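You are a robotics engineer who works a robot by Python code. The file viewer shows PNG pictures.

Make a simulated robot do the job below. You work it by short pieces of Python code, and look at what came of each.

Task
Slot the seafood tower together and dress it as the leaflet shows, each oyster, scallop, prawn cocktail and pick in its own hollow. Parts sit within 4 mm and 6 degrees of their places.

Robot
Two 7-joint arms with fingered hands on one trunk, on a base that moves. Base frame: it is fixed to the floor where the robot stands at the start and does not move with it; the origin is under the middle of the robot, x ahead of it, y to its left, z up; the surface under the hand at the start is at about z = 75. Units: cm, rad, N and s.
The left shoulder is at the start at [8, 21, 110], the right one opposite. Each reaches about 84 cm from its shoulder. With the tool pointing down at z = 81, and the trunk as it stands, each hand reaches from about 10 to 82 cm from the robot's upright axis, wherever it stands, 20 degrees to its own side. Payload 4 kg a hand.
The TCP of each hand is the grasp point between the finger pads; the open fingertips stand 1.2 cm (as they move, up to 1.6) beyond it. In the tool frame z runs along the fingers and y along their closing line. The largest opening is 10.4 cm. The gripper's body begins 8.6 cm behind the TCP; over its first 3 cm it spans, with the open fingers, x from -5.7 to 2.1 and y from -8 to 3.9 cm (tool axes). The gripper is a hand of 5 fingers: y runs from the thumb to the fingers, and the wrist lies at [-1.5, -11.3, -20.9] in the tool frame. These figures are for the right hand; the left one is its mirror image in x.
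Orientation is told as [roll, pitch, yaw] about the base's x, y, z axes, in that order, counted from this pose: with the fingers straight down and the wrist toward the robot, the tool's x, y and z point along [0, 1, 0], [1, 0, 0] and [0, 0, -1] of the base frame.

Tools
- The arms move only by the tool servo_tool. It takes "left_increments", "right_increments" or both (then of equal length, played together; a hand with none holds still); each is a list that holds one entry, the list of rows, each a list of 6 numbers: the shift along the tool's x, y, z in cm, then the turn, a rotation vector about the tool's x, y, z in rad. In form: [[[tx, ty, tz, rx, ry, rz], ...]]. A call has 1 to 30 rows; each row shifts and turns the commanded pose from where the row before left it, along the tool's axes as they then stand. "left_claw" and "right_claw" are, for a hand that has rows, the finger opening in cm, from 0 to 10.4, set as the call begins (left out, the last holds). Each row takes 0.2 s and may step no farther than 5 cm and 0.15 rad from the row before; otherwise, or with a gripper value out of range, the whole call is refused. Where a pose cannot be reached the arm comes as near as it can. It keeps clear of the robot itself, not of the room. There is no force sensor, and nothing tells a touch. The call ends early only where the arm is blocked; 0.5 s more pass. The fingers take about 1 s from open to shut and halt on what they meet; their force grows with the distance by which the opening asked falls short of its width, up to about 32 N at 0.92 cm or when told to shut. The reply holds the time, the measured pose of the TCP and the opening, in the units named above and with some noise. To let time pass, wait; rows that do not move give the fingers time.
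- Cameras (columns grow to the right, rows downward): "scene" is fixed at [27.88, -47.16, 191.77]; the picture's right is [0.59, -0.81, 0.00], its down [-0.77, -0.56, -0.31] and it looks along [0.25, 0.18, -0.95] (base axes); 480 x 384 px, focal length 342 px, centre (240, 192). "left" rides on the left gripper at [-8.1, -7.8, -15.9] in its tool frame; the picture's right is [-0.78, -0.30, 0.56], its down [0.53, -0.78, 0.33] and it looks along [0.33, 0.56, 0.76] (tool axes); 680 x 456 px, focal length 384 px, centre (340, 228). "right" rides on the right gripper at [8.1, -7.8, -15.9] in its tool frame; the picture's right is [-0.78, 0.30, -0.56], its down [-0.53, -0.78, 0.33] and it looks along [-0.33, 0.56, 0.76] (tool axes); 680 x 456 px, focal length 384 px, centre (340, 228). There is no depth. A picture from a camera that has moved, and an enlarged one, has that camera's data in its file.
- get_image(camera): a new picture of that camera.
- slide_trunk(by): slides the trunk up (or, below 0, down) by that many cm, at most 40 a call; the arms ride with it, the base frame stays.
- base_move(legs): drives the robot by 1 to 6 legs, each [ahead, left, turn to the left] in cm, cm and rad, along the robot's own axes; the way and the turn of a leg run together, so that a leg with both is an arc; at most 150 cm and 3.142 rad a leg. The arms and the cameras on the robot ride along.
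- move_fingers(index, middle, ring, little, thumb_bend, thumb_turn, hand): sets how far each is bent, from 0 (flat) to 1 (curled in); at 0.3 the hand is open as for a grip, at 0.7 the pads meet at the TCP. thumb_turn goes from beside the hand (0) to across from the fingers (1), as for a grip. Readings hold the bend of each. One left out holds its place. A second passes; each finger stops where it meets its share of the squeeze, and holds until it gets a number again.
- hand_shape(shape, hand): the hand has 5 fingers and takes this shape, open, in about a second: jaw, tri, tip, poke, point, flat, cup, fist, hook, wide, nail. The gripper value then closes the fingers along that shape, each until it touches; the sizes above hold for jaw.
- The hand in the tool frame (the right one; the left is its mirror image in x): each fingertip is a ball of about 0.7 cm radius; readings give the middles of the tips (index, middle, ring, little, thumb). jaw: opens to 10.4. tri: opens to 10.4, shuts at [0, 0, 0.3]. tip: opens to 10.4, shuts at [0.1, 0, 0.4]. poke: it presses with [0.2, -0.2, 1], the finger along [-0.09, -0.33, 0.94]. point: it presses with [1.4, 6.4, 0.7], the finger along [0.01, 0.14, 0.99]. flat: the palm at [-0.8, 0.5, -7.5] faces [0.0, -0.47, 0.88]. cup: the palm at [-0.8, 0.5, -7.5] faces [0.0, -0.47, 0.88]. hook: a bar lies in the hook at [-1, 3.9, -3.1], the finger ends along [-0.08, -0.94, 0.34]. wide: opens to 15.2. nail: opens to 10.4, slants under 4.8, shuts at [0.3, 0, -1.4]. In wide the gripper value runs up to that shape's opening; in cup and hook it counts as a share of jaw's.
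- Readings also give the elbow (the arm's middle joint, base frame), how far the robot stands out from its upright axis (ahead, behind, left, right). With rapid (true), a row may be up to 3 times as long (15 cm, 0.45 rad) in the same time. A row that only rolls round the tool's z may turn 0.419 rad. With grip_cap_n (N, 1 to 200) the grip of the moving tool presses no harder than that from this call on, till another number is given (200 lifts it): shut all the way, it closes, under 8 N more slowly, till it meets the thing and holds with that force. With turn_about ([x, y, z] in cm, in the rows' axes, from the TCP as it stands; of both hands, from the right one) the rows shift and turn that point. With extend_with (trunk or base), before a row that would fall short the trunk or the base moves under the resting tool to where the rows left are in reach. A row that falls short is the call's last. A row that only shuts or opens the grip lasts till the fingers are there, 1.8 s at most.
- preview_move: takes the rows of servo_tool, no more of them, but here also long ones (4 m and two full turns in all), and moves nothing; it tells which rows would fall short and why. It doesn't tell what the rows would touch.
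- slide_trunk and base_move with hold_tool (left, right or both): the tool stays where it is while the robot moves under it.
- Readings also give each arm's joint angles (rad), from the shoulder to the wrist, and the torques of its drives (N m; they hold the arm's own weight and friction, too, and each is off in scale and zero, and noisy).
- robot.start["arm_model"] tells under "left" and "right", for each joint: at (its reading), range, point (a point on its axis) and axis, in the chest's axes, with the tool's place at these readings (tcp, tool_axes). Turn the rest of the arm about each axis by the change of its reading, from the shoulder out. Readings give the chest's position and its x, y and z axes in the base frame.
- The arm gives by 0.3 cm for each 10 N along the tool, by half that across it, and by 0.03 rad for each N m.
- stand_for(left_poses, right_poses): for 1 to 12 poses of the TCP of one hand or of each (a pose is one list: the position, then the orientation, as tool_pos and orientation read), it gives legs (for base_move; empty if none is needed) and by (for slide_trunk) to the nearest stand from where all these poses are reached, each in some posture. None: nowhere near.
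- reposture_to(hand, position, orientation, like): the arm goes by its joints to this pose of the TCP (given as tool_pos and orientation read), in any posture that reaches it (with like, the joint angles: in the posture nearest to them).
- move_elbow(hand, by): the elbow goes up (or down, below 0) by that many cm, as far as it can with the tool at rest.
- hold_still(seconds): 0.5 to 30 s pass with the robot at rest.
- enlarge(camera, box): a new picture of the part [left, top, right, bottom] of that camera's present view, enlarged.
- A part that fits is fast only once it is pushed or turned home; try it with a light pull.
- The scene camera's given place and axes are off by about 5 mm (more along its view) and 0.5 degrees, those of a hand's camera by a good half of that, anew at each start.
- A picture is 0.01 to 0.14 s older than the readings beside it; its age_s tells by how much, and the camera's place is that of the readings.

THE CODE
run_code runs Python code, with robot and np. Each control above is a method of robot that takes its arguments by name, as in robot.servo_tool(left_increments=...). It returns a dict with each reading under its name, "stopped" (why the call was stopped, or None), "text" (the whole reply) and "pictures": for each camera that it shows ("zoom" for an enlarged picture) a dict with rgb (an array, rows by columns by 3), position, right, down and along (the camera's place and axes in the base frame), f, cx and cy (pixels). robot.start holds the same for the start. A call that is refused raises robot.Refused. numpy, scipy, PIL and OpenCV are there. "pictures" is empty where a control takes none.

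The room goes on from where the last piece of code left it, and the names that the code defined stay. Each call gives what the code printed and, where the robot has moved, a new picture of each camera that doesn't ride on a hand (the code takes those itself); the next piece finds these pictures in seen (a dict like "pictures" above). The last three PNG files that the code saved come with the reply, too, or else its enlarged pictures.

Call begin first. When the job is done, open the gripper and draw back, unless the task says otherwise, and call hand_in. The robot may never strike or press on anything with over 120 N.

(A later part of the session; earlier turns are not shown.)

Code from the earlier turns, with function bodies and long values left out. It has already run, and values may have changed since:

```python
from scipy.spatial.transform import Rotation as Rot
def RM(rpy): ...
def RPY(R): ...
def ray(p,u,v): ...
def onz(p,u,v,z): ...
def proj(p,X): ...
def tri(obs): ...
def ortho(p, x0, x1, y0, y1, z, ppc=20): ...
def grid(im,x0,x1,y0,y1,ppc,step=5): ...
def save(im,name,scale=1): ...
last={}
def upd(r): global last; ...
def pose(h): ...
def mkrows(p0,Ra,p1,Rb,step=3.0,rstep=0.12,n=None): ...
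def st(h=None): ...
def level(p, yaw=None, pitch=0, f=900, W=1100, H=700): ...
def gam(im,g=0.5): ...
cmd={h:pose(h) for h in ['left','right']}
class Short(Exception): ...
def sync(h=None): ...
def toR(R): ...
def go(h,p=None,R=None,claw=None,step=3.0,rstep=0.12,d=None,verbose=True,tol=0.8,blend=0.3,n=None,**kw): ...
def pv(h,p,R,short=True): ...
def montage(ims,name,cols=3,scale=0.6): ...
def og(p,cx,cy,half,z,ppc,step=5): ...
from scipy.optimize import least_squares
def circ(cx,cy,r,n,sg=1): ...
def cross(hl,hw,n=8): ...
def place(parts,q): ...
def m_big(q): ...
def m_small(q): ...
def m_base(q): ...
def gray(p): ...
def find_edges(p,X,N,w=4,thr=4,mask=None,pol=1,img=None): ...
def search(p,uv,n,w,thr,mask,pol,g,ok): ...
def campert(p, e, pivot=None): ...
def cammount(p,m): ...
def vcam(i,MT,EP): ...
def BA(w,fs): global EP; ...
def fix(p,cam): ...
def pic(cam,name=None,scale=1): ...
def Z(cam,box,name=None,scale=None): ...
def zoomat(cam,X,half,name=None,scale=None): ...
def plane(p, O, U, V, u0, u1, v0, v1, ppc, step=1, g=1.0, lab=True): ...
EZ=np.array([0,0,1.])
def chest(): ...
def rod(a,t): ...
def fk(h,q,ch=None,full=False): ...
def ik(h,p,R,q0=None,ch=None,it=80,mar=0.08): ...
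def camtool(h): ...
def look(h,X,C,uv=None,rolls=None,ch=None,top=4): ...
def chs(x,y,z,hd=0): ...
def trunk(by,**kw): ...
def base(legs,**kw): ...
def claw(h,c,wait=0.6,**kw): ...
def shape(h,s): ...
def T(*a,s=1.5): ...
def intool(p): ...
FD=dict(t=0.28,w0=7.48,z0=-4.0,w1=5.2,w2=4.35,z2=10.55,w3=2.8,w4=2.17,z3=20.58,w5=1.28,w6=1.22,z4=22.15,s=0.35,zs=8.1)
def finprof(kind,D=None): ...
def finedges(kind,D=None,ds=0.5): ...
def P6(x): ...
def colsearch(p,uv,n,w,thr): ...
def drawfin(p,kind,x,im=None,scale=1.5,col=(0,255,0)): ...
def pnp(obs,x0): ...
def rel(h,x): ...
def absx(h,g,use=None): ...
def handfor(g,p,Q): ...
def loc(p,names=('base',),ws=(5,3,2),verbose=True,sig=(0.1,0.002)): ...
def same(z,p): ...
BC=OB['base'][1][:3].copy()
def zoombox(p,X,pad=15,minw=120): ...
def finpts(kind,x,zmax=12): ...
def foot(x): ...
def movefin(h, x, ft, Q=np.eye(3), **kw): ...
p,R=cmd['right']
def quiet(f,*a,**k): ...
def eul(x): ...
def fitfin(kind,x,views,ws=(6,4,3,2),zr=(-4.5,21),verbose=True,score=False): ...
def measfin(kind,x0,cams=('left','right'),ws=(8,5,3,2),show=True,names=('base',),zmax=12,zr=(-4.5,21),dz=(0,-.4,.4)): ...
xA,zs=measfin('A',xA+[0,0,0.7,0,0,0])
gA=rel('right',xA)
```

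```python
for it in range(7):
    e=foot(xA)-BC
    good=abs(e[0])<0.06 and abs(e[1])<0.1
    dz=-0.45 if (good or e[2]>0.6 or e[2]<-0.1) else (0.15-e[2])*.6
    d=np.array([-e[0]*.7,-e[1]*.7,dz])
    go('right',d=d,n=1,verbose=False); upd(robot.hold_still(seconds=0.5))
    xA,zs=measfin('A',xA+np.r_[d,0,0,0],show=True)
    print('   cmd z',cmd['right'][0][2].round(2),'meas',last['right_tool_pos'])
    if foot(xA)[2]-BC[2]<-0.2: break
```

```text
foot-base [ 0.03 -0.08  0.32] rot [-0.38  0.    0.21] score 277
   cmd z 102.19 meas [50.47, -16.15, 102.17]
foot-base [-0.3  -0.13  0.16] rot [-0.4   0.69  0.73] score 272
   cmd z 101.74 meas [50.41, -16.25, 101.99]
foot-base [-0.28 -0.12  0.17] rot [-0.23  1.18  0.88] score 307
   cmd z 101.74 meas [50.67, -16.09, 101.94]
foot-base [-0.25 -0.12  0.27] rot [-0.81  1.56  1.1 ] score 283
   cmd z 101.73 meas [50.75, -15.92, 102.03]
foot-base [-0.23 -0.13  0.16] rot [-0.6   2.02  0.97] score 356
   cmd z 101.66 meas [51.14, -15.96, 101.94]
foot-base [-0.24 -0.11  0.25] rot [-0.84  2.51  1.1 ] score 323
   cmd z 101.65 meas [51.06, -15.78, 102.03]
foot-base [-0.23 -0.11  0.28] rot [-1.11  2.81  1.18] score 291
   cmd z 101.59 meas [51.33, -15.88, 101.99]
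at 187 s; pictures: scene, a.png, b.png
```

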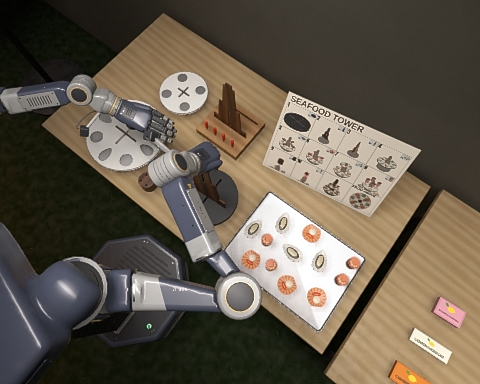

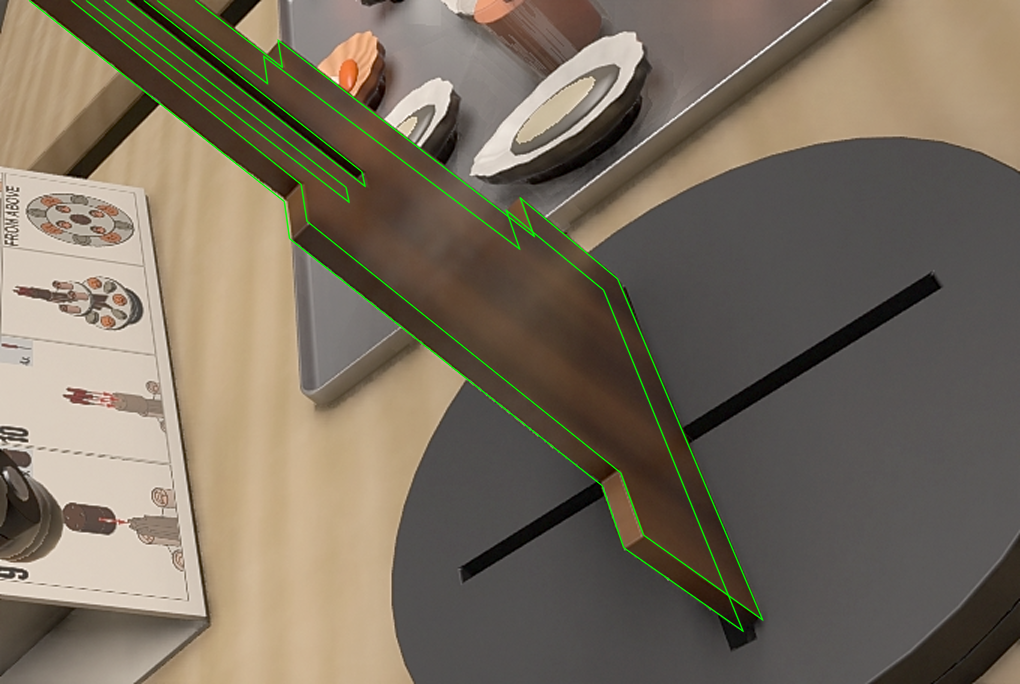

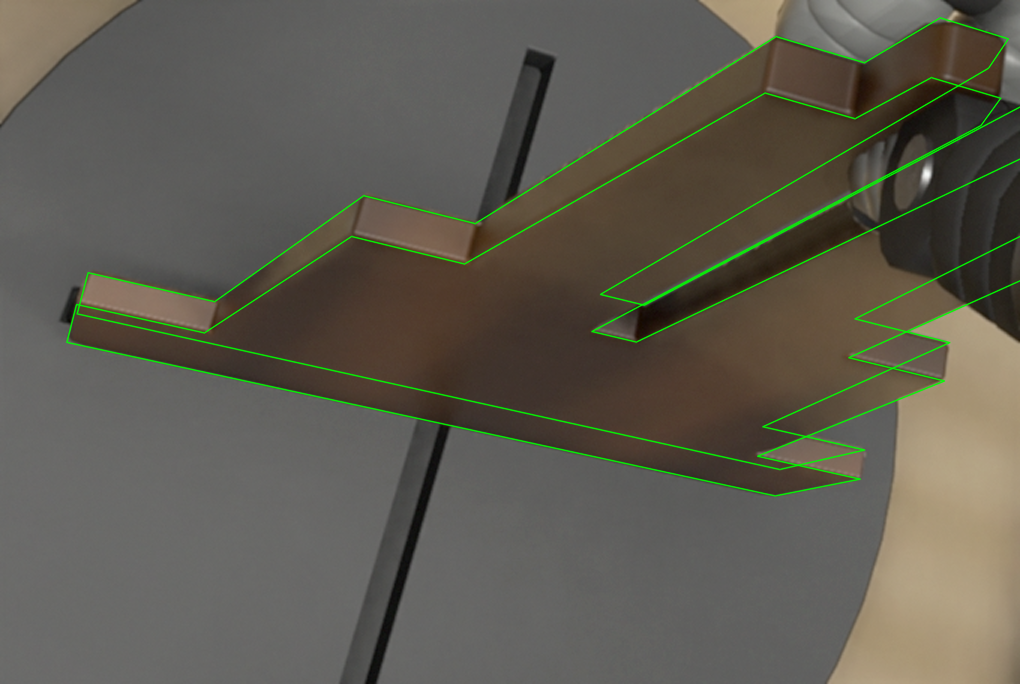

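```python
FD['z0']=-4.98
go('right',d=[-0.8,-0.3,1.3],n=4); upd(robot.hold_still(seconds=0.7))
xA,zs=measfin('A',absx('right',gA),show=False)
Qt=rod(np.array([1.,0,0]),np.radians(3))
xA=movefin('right',xA,BC+[0,0.55,0.7],Qt,n=5); upd(robot.hold_still(seconds=0.7))
xA,zs=measfin('A',xA)
def corner(x,s): t,R=P6(x); return t+R@[0,s*FD['w0'],FD['z0']]-BC
print(corner(xA,-1),corner(xA,1))
```

```text
right at [ 50.4  -15.97 102.84] err [-0.06  0.   -0.05] rerr [-0.47  0.07  0.06] open 0.03
foot-base [-0.19  0.13  0.85] rot [-0.29  0.45  0.1 ] score 288
right at [ 50.46 -17.02 102.67] err [ 0.   -0.06 -0.06] rerr [-0.05  0.11  0.15] open 0.03
foot-base [-0.26  0.53  0.64] rot [2.97 0.7  0.13] score 318
[-0.25 -6.92  0.25] [-0.28  7.99  1.03]
at 191 s; pictures: scene, a.png, b.png
```

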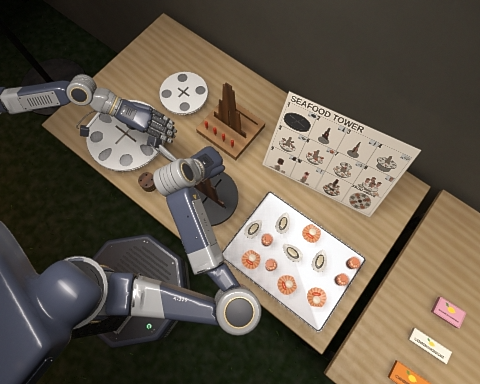

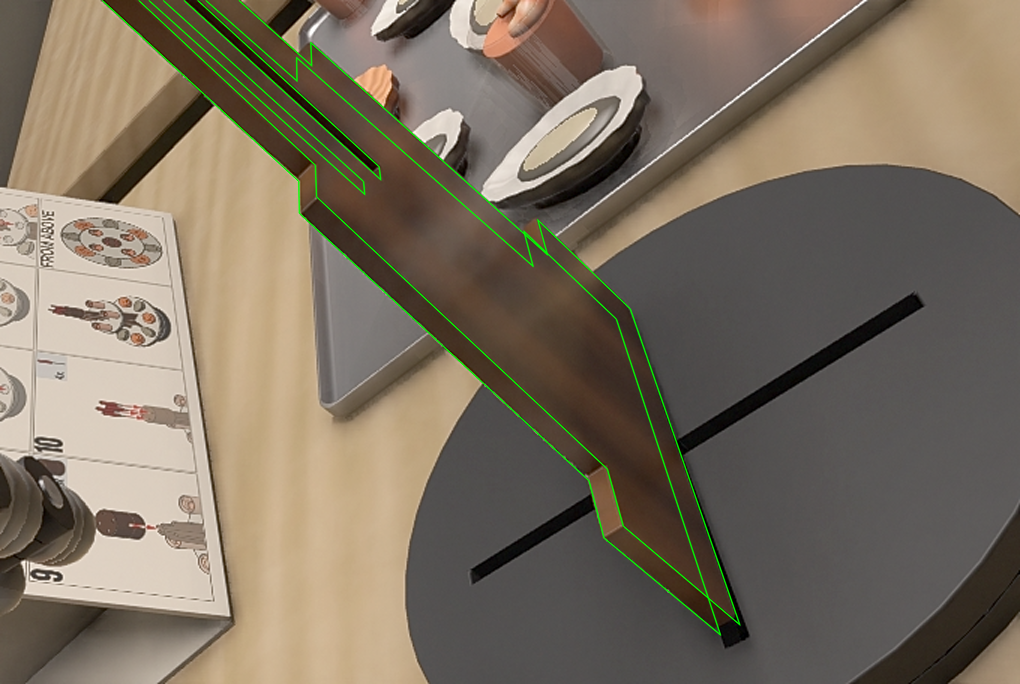

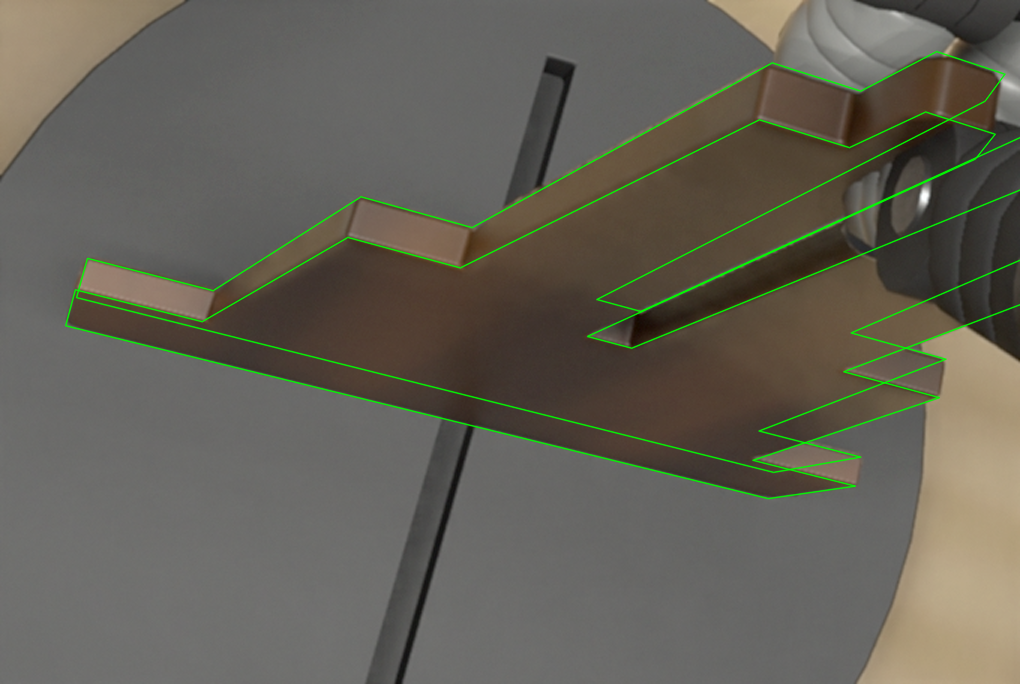

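```python
def trunk(by,verbose=False,**kw):
    r=upd(robot.slide_trunk(by=by,**kw))
    if r['stopped']: print('STOPPED',r['text'])
    hold=kw.get('hold_tool')
    for h in cmd:
        if hold not in (h,'both'): cmd[h]=(cmd[h][0]+[0,0,by],cmd[h][1])
        e=pose(h)[0]-cmd[h][0]
        if verbose: print(h,'trunk err',e)
        if np.linalg.norm(e)>0.8: sync(h); print('resync',h,e)
    return r
for it in range(4):
    c=corner(xA,-1)
    if abs(c[0])<0.05: break
    go('right',d=[-c[0]*.9,0,0],n=2,verbose=False); upd(robot.hold_still(seconds=0.5))
    xA,zs=measfin('A',xA,show=False,dz=(0,)); print(corner(xA,-1),corner(xA,1))
trunk(-0.55,True); upd(robot.hold_still(seconds=0.5))
xA,zs=measfin('A',xA-[0,0,.4,0,0,0]); print(corner(xA,-1),corner(xA,1))
```

```text
foot-base [-0.05  0.49  0.71] rot [2.72 0.71 0.22] score 284
[-0.03 -6.97  0.36] [-0.08  7.94  1.06]
left trunk err [0.21 0.17 0.08]
right trunk err [0.11 0.18 0.01]
foot-base [0.   0.47 0.07] rot [2.69 0.77 0.34] score 349
[ 0.04 -6.99 -0.28] [-0.04  7.93  0.42]
at 193 s; pictures: scene, a.png, b.png
```

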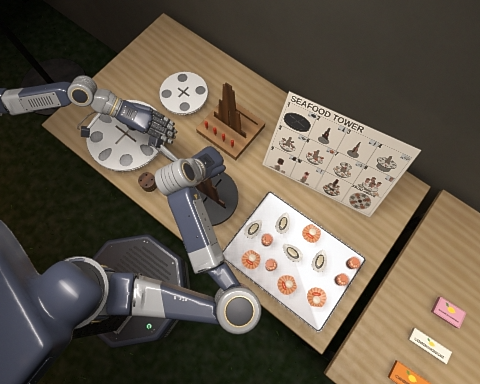

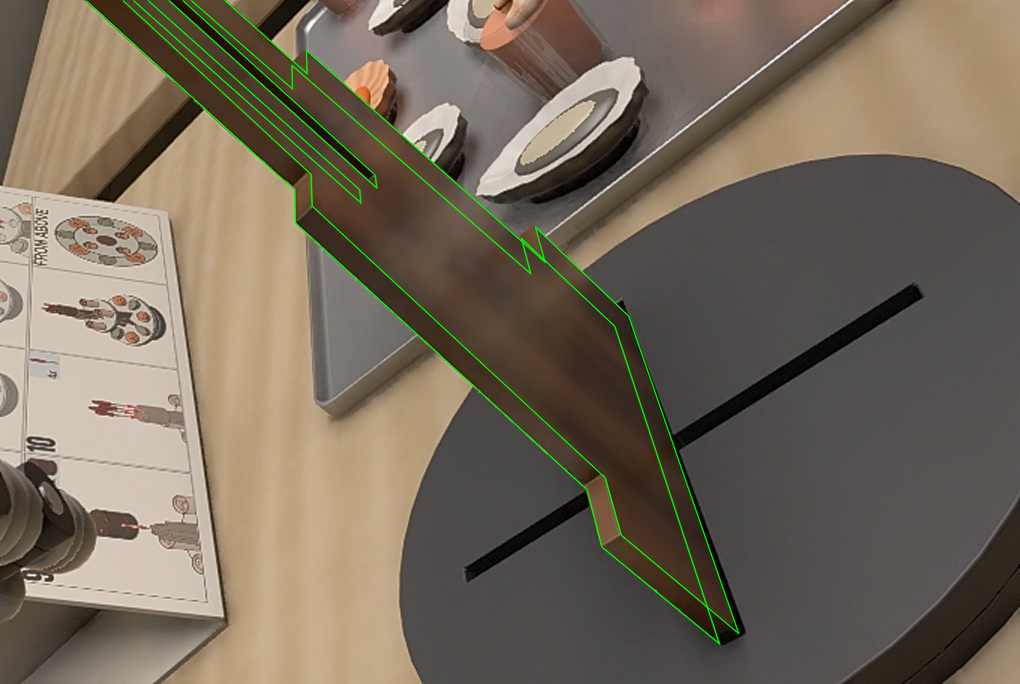

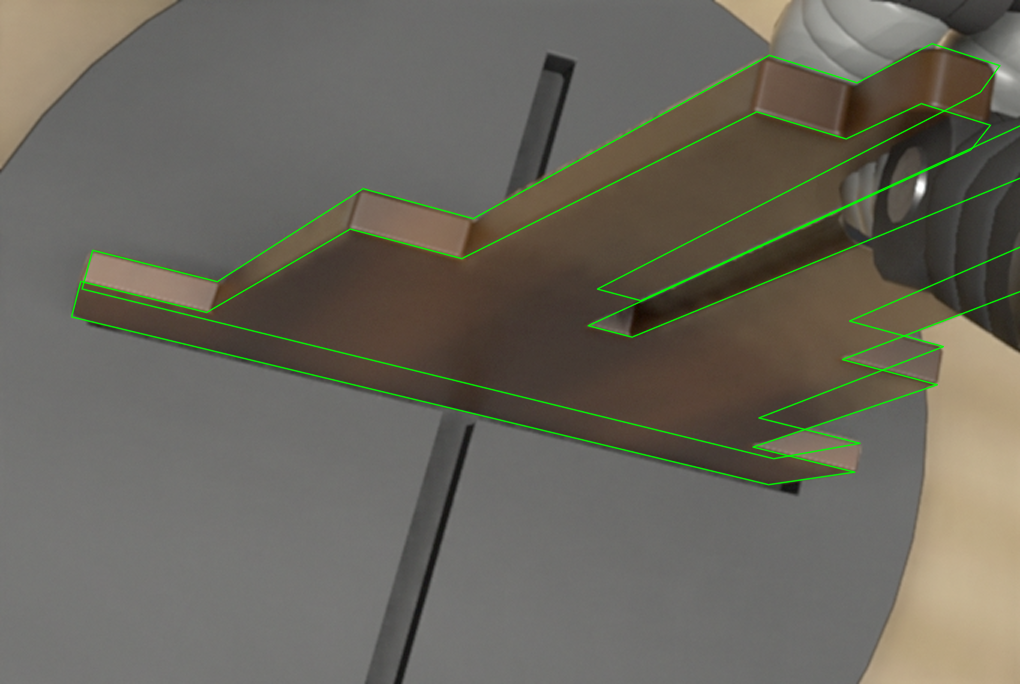

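```python
trunk(-0.2)
go('right',d=[0,-0.6,0],n=3); upd(robot.hold_still(seconds=0.5))
xA,zs=measfin('A',xA+[0,-.5,-.2,0,0,0],show=False); print(corner(xA,-1),corner(xA,1))
trunk(-0.5); upd(robot.hold_still(seconds=0.5))
xA,zs=measfin('A',xA-[0,0,.4,0,0,0],zr=(-3,21)); print(corner(xA,-1),corner(xA,1))
```

```text
right at [ 50.58 -17.48 101.95] err [-0.11  0.08 -0.03] rerr [-0.03  0.23  0.09] open 0.03
foot-base [-0.08 -0.12  0.02] rot [2.92 0.66 0.45] score 298
[-0.03 -7.58 -0.36] [-0.13  7.33  0.4 ]
foot-base [ 0.01 -0.06 -0.6 ] rot [2.91 0.46 0.26] score 317
[ 0.04 -7.52 -0.98] [-0.02  7.4  -0.22]
at 196 s; pictures: scene, a.png, b.png
```

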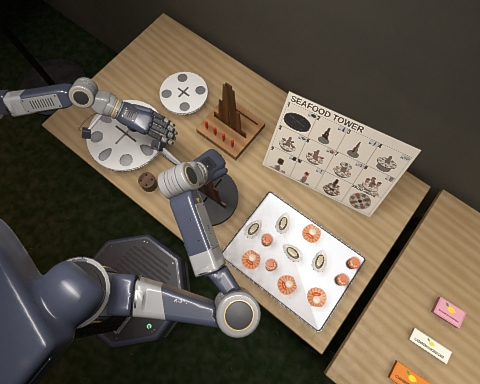

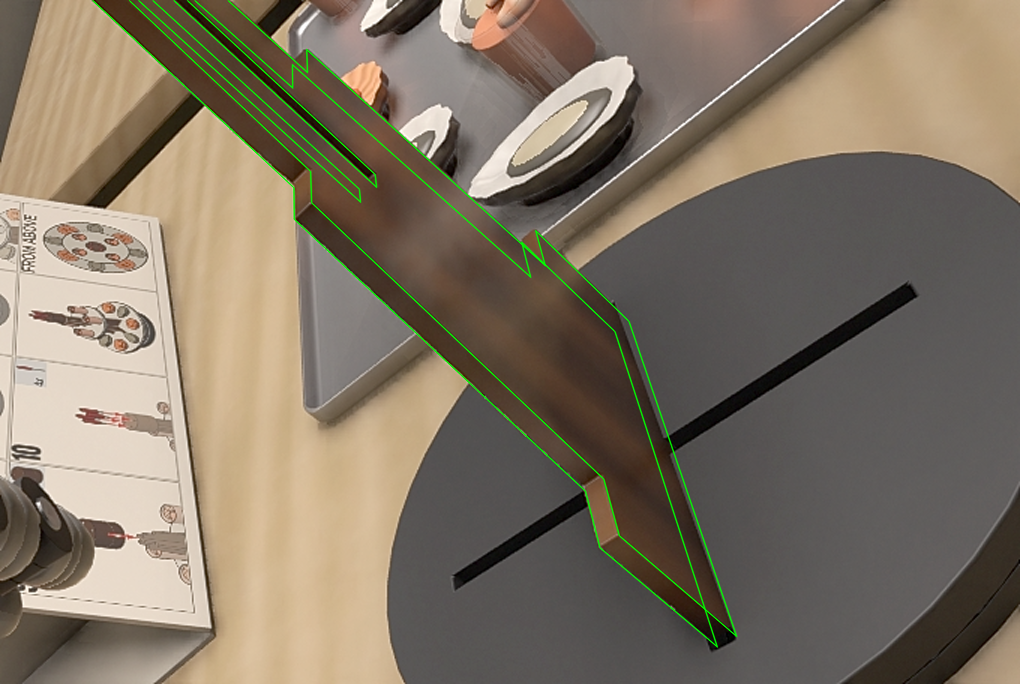

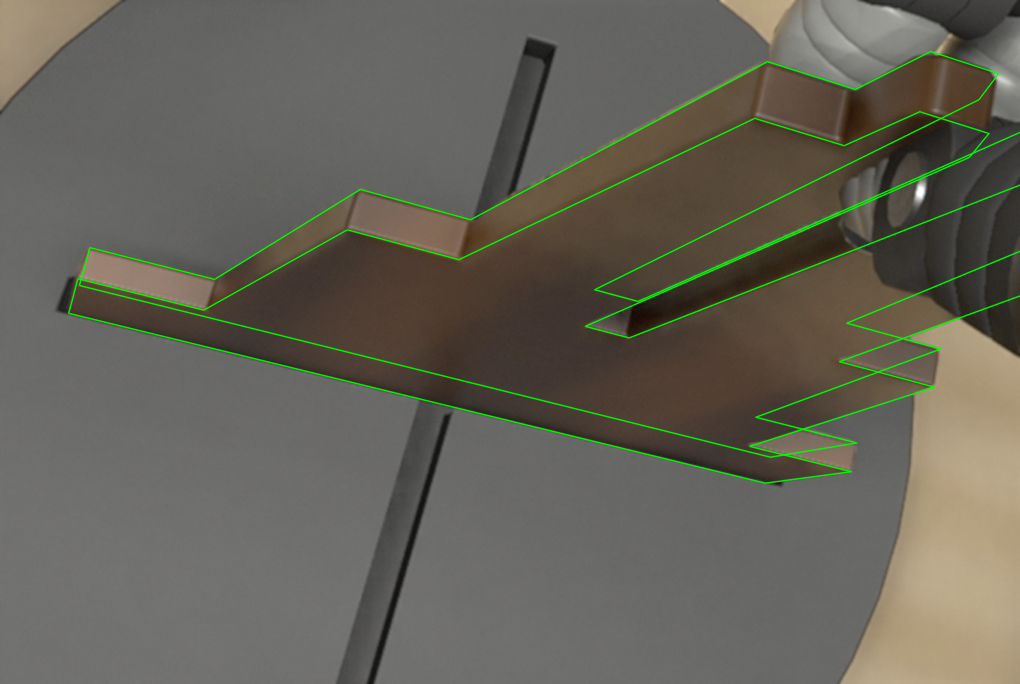

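```python
xA=movefin('right',xA,BC+[0,0,-0.8],n=6); upd(robot.hold_still(seconds=0.5))
xA,zs=measfin('A',xA,show=False,zr=(-3,21))
for i in range(4):
    z0=foot(xA)[2]
    trunk(-0.35); upd(robot.hold_still(seconds=0.5))
    xA,zs=measfin('A',xA-[0,0,.2,0,0,0],zr=(-3,21)); print(corner(xA,-1),corner(xA,1),cmd['right'][0],last['right_tool_pos'])
    if z0-foot(xA)[2]<0.15: break
```

```text
right at [ 50.5  -16.04 101.34] err [0.02 0.21 0.03] rerr [-0.23 -0.16  0.46] open 0.03
foot-base [ 0.05  0.01 -0.83] rot [-0.06  0.15  0.23] score 342
foot-base [ 0.03  0.01 -1.11] rot [-0.08  0.11  0.38] score 319
[ 0.08 -7.45 -1.1 ] [-0.02  7.48 -1.12] [ 50.48 -16.25 100.96] [50.51, -16.12, 100.93]
foot-base [ 0.03 -0.03 -1.49] rot [-0.15  0.05  0.35] score 322
[ 0.07 -7.5  -1.47] [-0.02  7.43 -1.51] [ 50.48 -16.25 100.61] [50.6, -16.1, 100.51]
foot-base [ 0.03 -0.03 -1.48] rot [-0.06  0.13  0.35] score 328
[ 0.08 -7.49 -1.47] [-0.01  7.44 -1.49] [ 50.48 -16.25 100.26] [50.52, -16.12, 100.57]
at 202 s; pictures: scene, a.png, b.png
```

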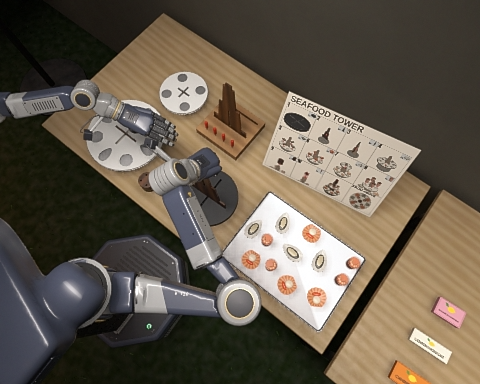

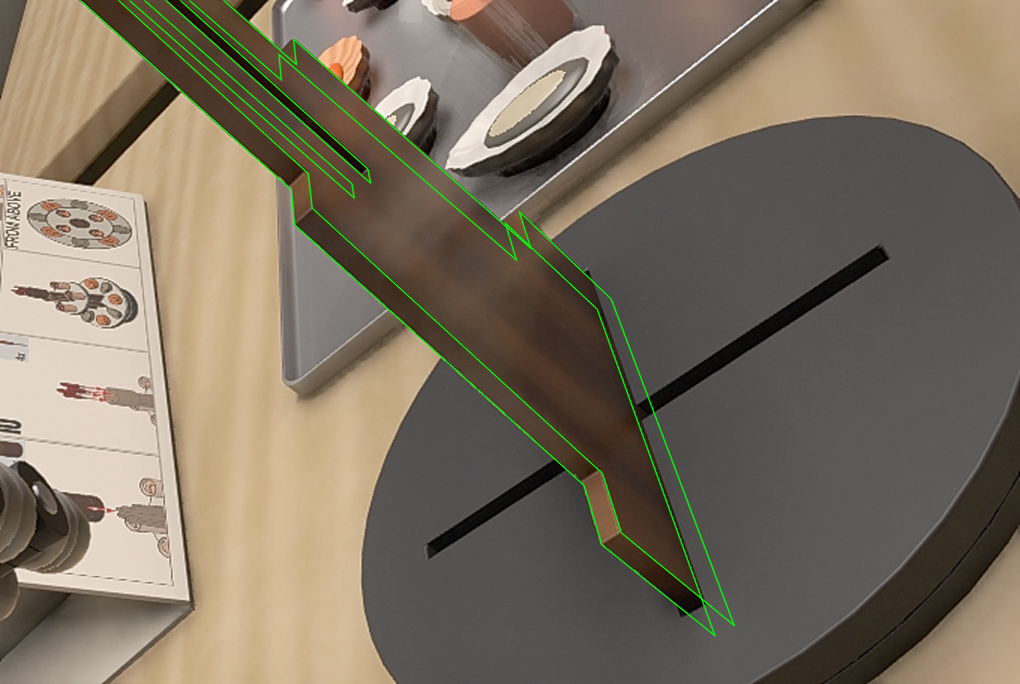

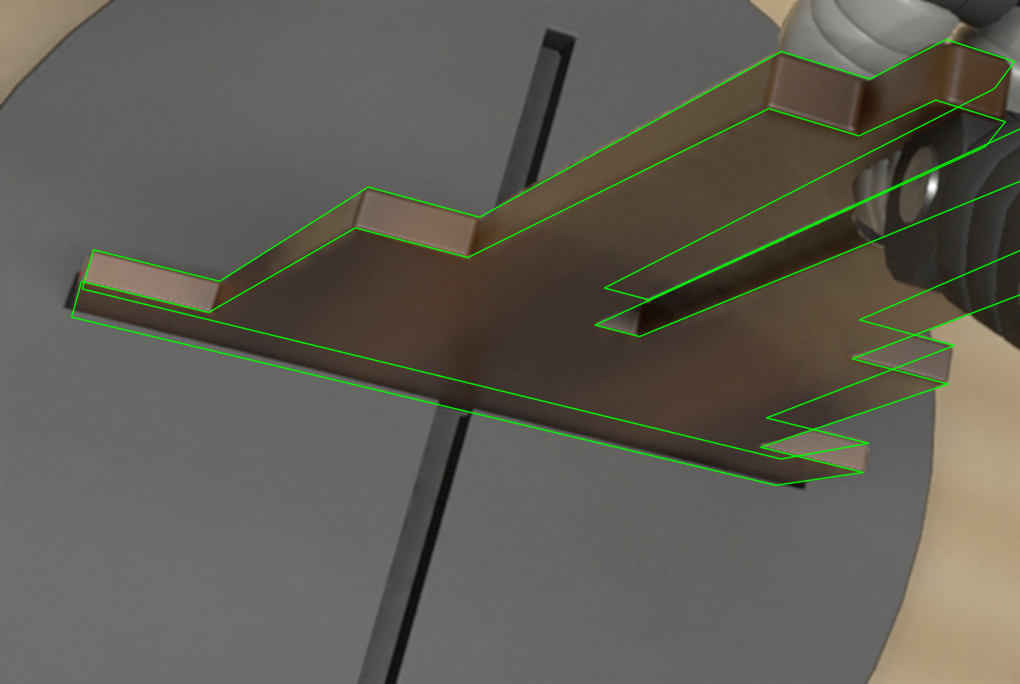

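```python
trunk(0.25)
for c in [0.6,1.2]:
    claw('right',c,wait=0.8)
    xA,zs=measfin('A',xA,zr=(-3,21),dz=(0,),show=False)
save(zs[1]['rgb'],'a.png',1.5)
pic('left','b.png',1.5);
```

```text
right open 0.55 [0.7, 0.68, 1.0, 1.0, 0.68, 1.0] [[0.83, 0.67, 0.29], [-1.02, 0.84, 0.4], [-2.51, -0.33, -6.56], [-3.69, -0.55, -7.07], [-0.46, -1.0, 0.28]]
foot-base [ 0.03  0.   -1.5 ] rot [ 0.02 -1.09  0.21] score 307
right open 1.07 [0.65, 0.65, 0.95, 0.96, 0.66, 1.0] [[0.87, 1.33, 0.45], [-0.94, 1.33, 0.43], [-2.47, -0.73, -5.58], [-3.53, -0.82, -6.25], [0.12, -1.44, 0.23]]
foot-base [ 0.01  0.02 -1.36] rot [-1.12 -1.82 -0.08] score 315
at 207 s; pictures: scene, a.png, b.png
```

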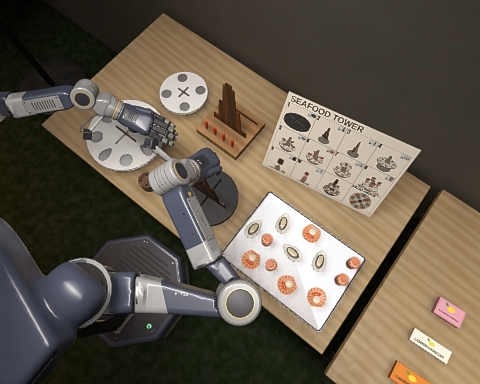

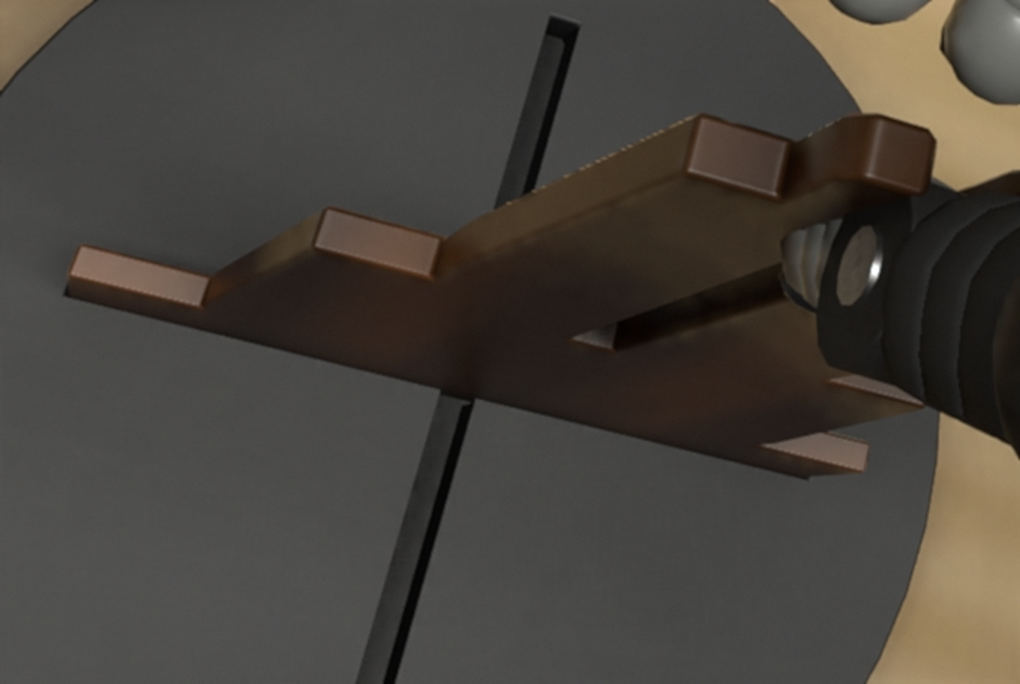

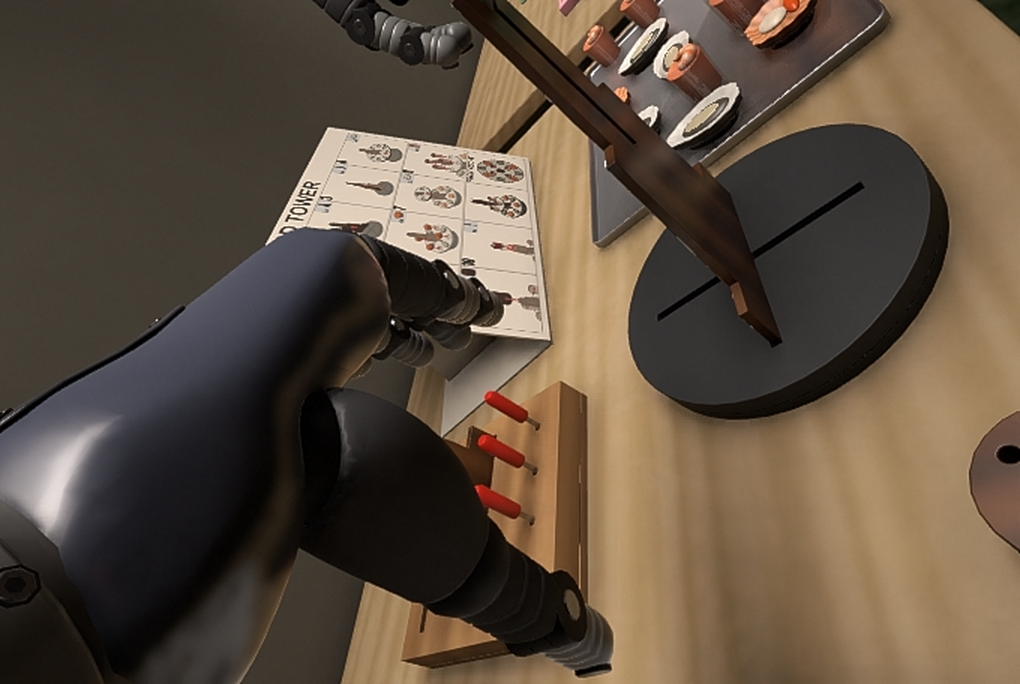

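```python
def thumb_rel(x):
    t,R=pose('right'); p,Q=P6(x); return Q.T@(t+R@np.array(last['right_fingertips'][4])-p)
go('right',d=[0.55,-0.45,0],n=3); upd(robot.hold_still(seconds=1.5))
xA,zs=measfin('A',np.r_[BC+[0,0,3.5],0,0,0],zr=(-3,21),dz=(0,),show=False,ws=(12,8,5,3,2)); print('thumb',thumb_rel(xA))
for i in range(3):
    trunk(-0.4); upd(robot.hold_still(seconds=0.5))
    xA,zs=measfin('A',xA,zr=(-3,19),dz=(0,),show=False,ws=(12,8,5,3,2)); print('thumb',thumb_rel(xA),last['right_fingertips'][4],pose('right')[0]-cmd['right'][0])
save(drawfin(zs[1],'A',xA),'a.png')
pic('left','b.png',1.5);
```

```text
right at [ 51.17 -16.59 100.55] err [0.14 0.11 0.04] rerr [-0.21 -0.05  0.52] open 1.08
foot-base [ 0.05  0.01 -1.43] rot [-0.59 -0.62  0.3 ] score 301
thumb [-0.04 -0.04 19.29]
foot-base [ 0.04  0.03 -1.5 ] rot [-0.13 -0.36  0.26] score 329
thumb [-0.17 -0.03 19.34] [-0.13, -1.32, 0.19] [0.12 0.13 0.31]
foot-base [-0.01  0.02 -1.45] rot [-0.42 -0.1  -0.13] score 327
thumb [-0.25  0.14 18.64] [0.14, -1.34, 0.28] [0.08 0.14 0.11]
foot-base [-0.02  0.04 -1.4 ] rot [-0.36 -0.34 -0.05] score 293
thumb [-0.29 -0.08 18.2 ] [-0.05, -1.41, 0.3] [0.03 0.08 0.16]
at 214 s; pictures: scene, a.png, b.png
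```

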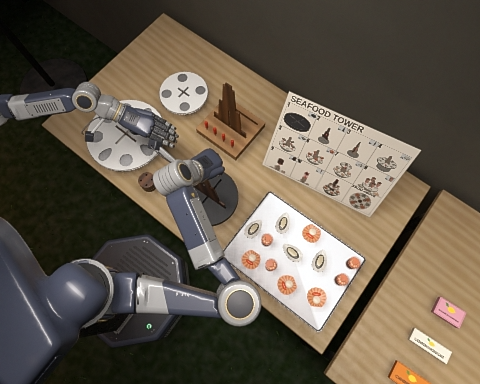

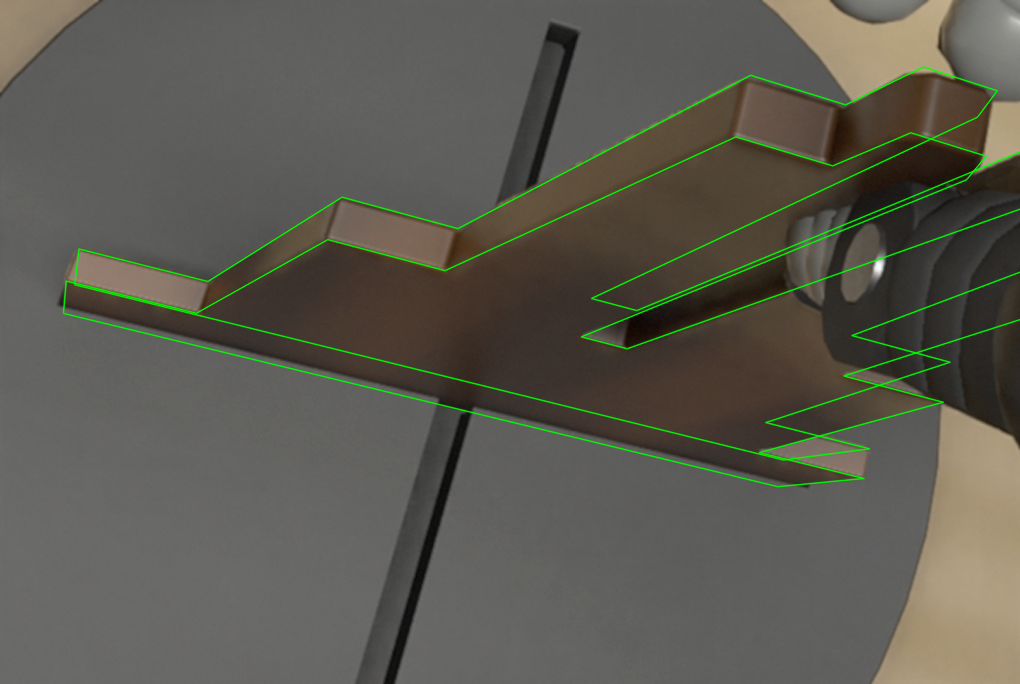

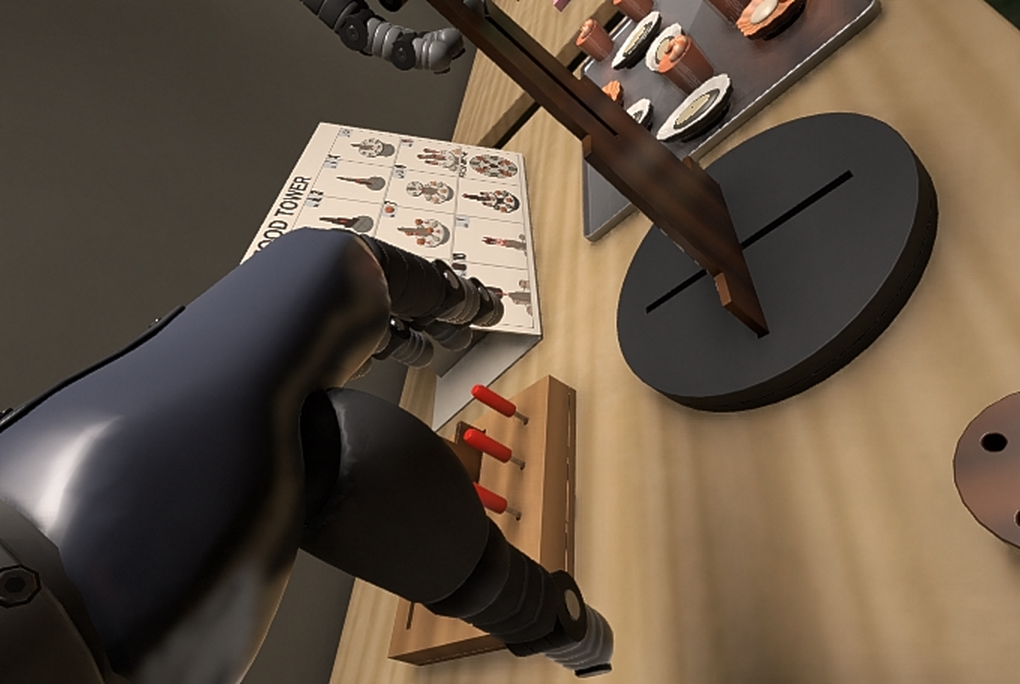

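```python
go('left',d=[0,0,7])
zl=zoomat('left',[50,-16.5,100],70); save(gam(zl['rgb'],0.6),'a.png',1.5)
pic('left','b.png',1.5); st()
```

```text
left at [52.96  4.04 99.54] err [ 0.09  0.2  -0.  ] rerr [ 0.16 -0.12 -0.04] open 10.39
left pos [52.96, 4.04, 99.54] rpy [0.22, -0.343, -1.422] open 10.39 q [0.859, 1.33, -1.45, 1.724, 1.803, -0.798, -0.782] elb [28.39, 44.2, 110.32]
right pos [51.21, -16.63, 99.57] rpy [0.154, 0.053, -0.17] open 1.32 q [0.918, 1.447, -1.367, 1.995, 1.026, -1.468, 1.253] elb [27.56, -45.71, 113.56]
at 215 s; pictures: scene, a.png, b.png
```

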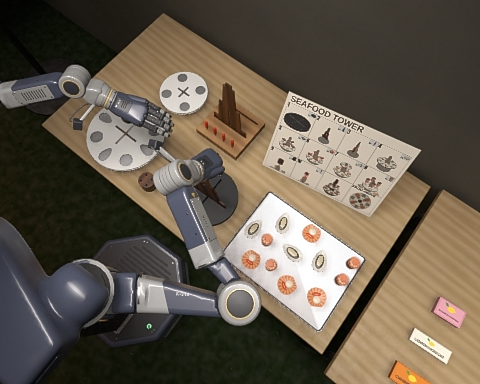

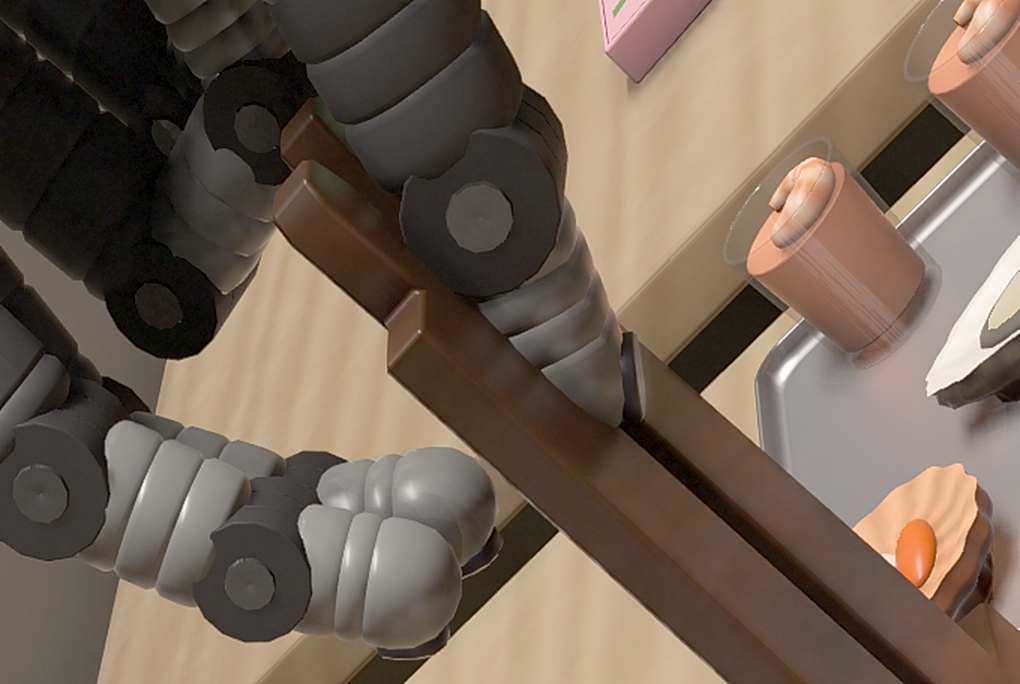

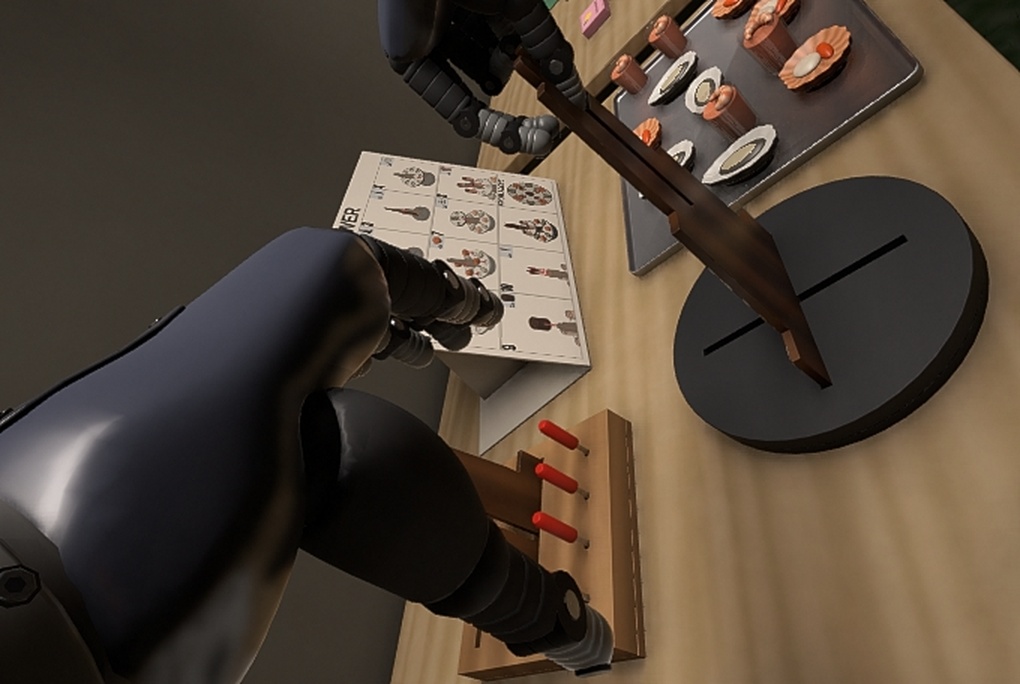

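```python
shape('left','tri')
RL=[-1.57,0,0]
if pv('left',[50,-4,96],RL) : go('left',[50,-4,96],RL,claw=5)
print(pv('left',[50,-14.7,95],RL)); st()
pic('left','a.png',1.5);
```

```text
left at [50.07 -3.89 96.13] err [0.07 0.11 0.13] rerr [-0.17  0.06 -0.06] open 4.97
True
left pos [50.07, -3.89, 96.13] rpy [-1.573, 0.001, -0.001] open 4.97 q [1.136, 0.583, -1.792, 1.714, 2.152, -0.229, -0.016] elb [16.31, 37.12, 92.95]
right pos [51.19, -16.67, 99.59] rpy [0.155, 0.052, -0.172] open 1.12 q [0.918, 1.443, -1.372, 1.995, 1.021, -1.464, 1.251] elb [27.5, -45.81, 113.8]
at 220 s; pictures: scene, a.png
```

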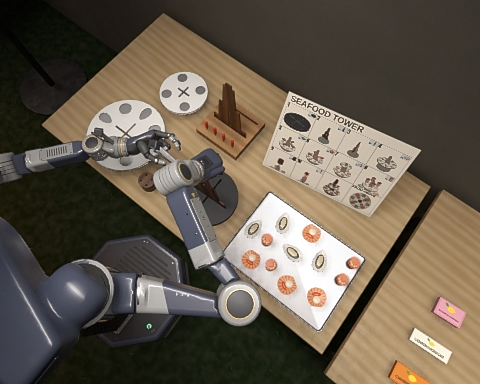

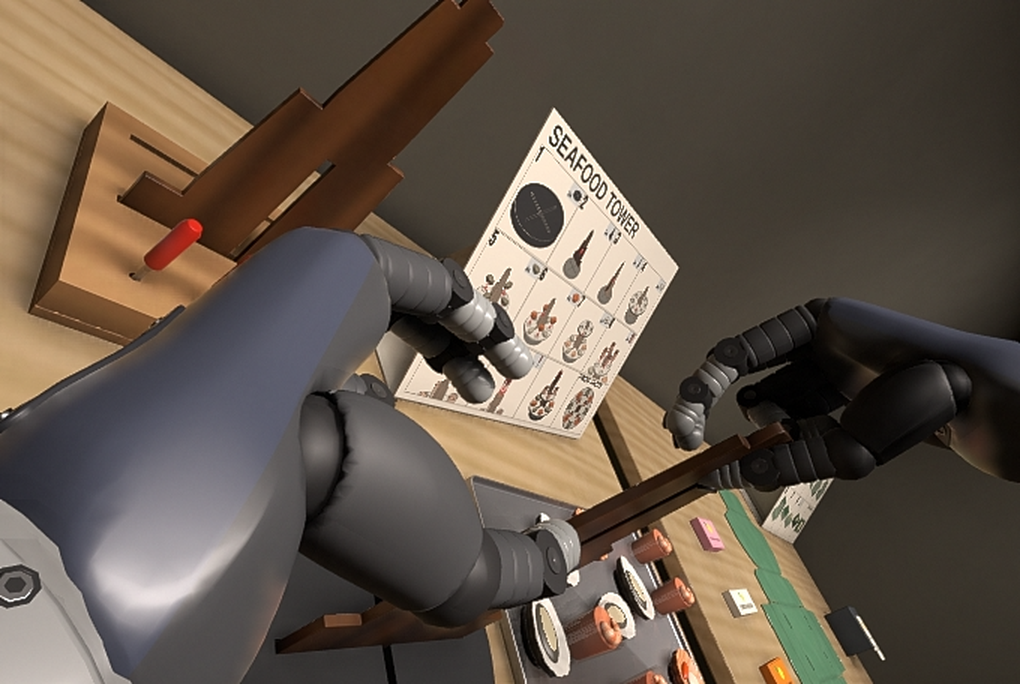

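```python
go('left',[50.03,-10,95],RL,claw=3.5)
go('left',[50.03,-14.65,95],RL,step=1.2)
pl=pic('left','a.png',1.5); pr=zoomat('right',[50,-15,95],120,'b.png')
```

```text
left at [ 50.04 -10.17  95.01] err [ 0.01 -0.17  0.01] rerr [-0.06  0.06 -0.06] open 3.29
left at [ 50.09 -14.65  94.87] err [ 0.06  0.   -0.13] rerr [-0.06  0.06  0.  ] open 3.29
at 223 s; pictures: scene, a.png, b.png
```

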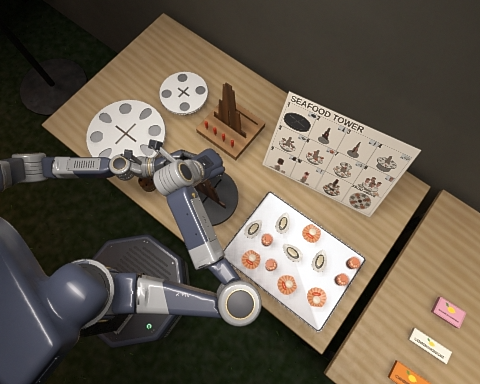

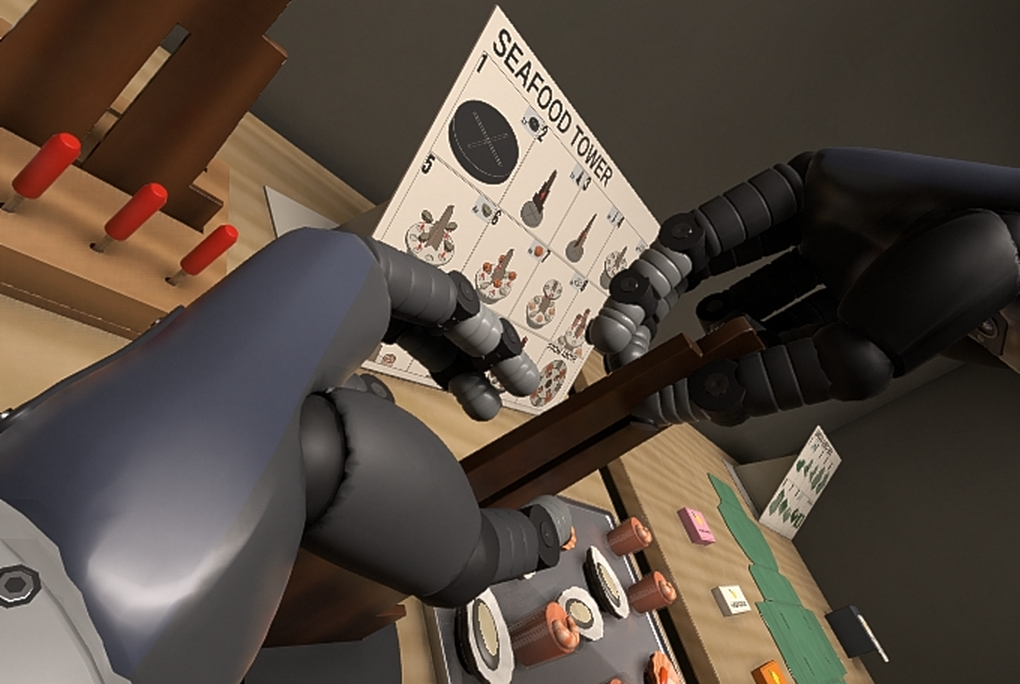

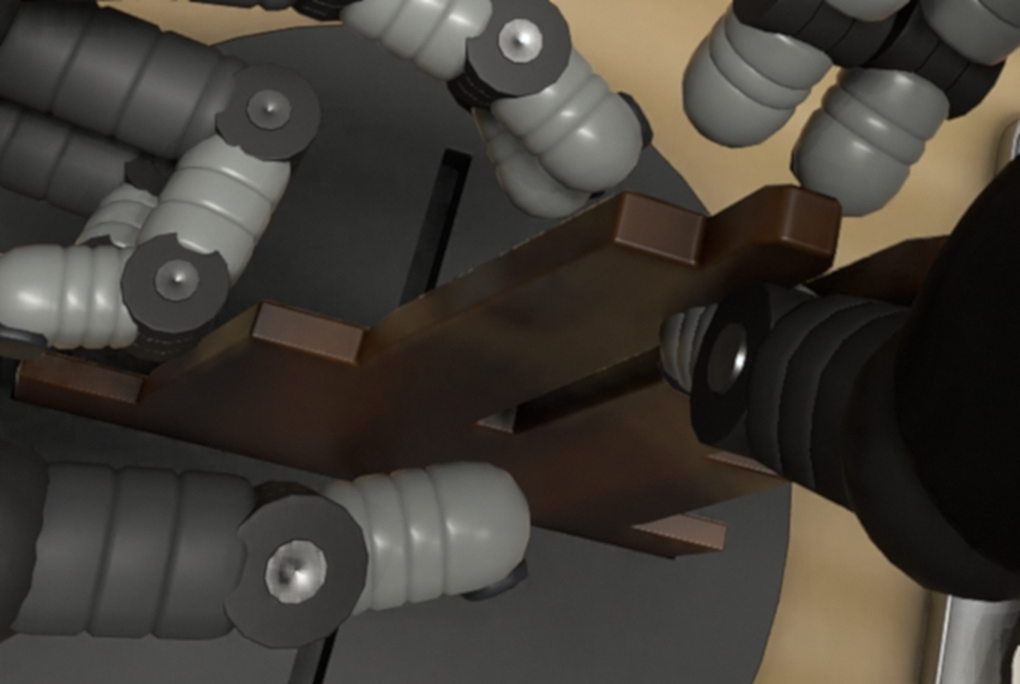

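```python
claw('left',1.5,grip_cap_n=8)
claw('left',0,grip_cap_n=8)
claw('right',2.0)
pl=zoomat('left',[50,-16.5,97.5],130,'a.png')
claw('right',2.8)
pl=zoomat('left',[50,-16.5,97.5],130,'b.png'); pr=zoomat('right',[50,-15,95],120,'c.png')
```

```text
left open 1.43 [0.64, 0.64, 0.95, 0.96, 0.64, 1.0] [[-0.93, 1.46, 0.42], [0.91, 1.45, 0.42], [2.53, -0.67, -5.49], [3.74, -0.82, -6.27], [-0.02, -1.42, 0.3]]
left open 0.0 [0.66, 0.7, 0.99, 1.0, 0.68, 1.0] [[-0.91, 0.44, 0.53], [0.97, 0.63, 0.3], [2.5, -0.69, -6.27], [3.63, -0.87, -6.73], [-0.01, -1.12, 0.37]]
right open 2.07 [0.62, 0.62, 0.95, 0.96, 0.61, 1.0] [[0.89, 1.63, 0.41], [-0.94, 1.7, 0.38], [-2.47, -0.73, -5.58], [-3.53, -0.82, -6.25], [-0.13, -1.8, 0.34]]
right open 2.64 [0.59, 0.59, 0.95, 0.96, 0.6, 1.0] [[0.9, 2.08, 0.38], [-0.87, 2.13, 0.45], [-2.47, -0.73, -5.58], [-3.53, -0.82, -6.25], [-0.11, -2.18, 0.34]]
at 229 s; pictures: scene, a.png, b.png, c.png
```

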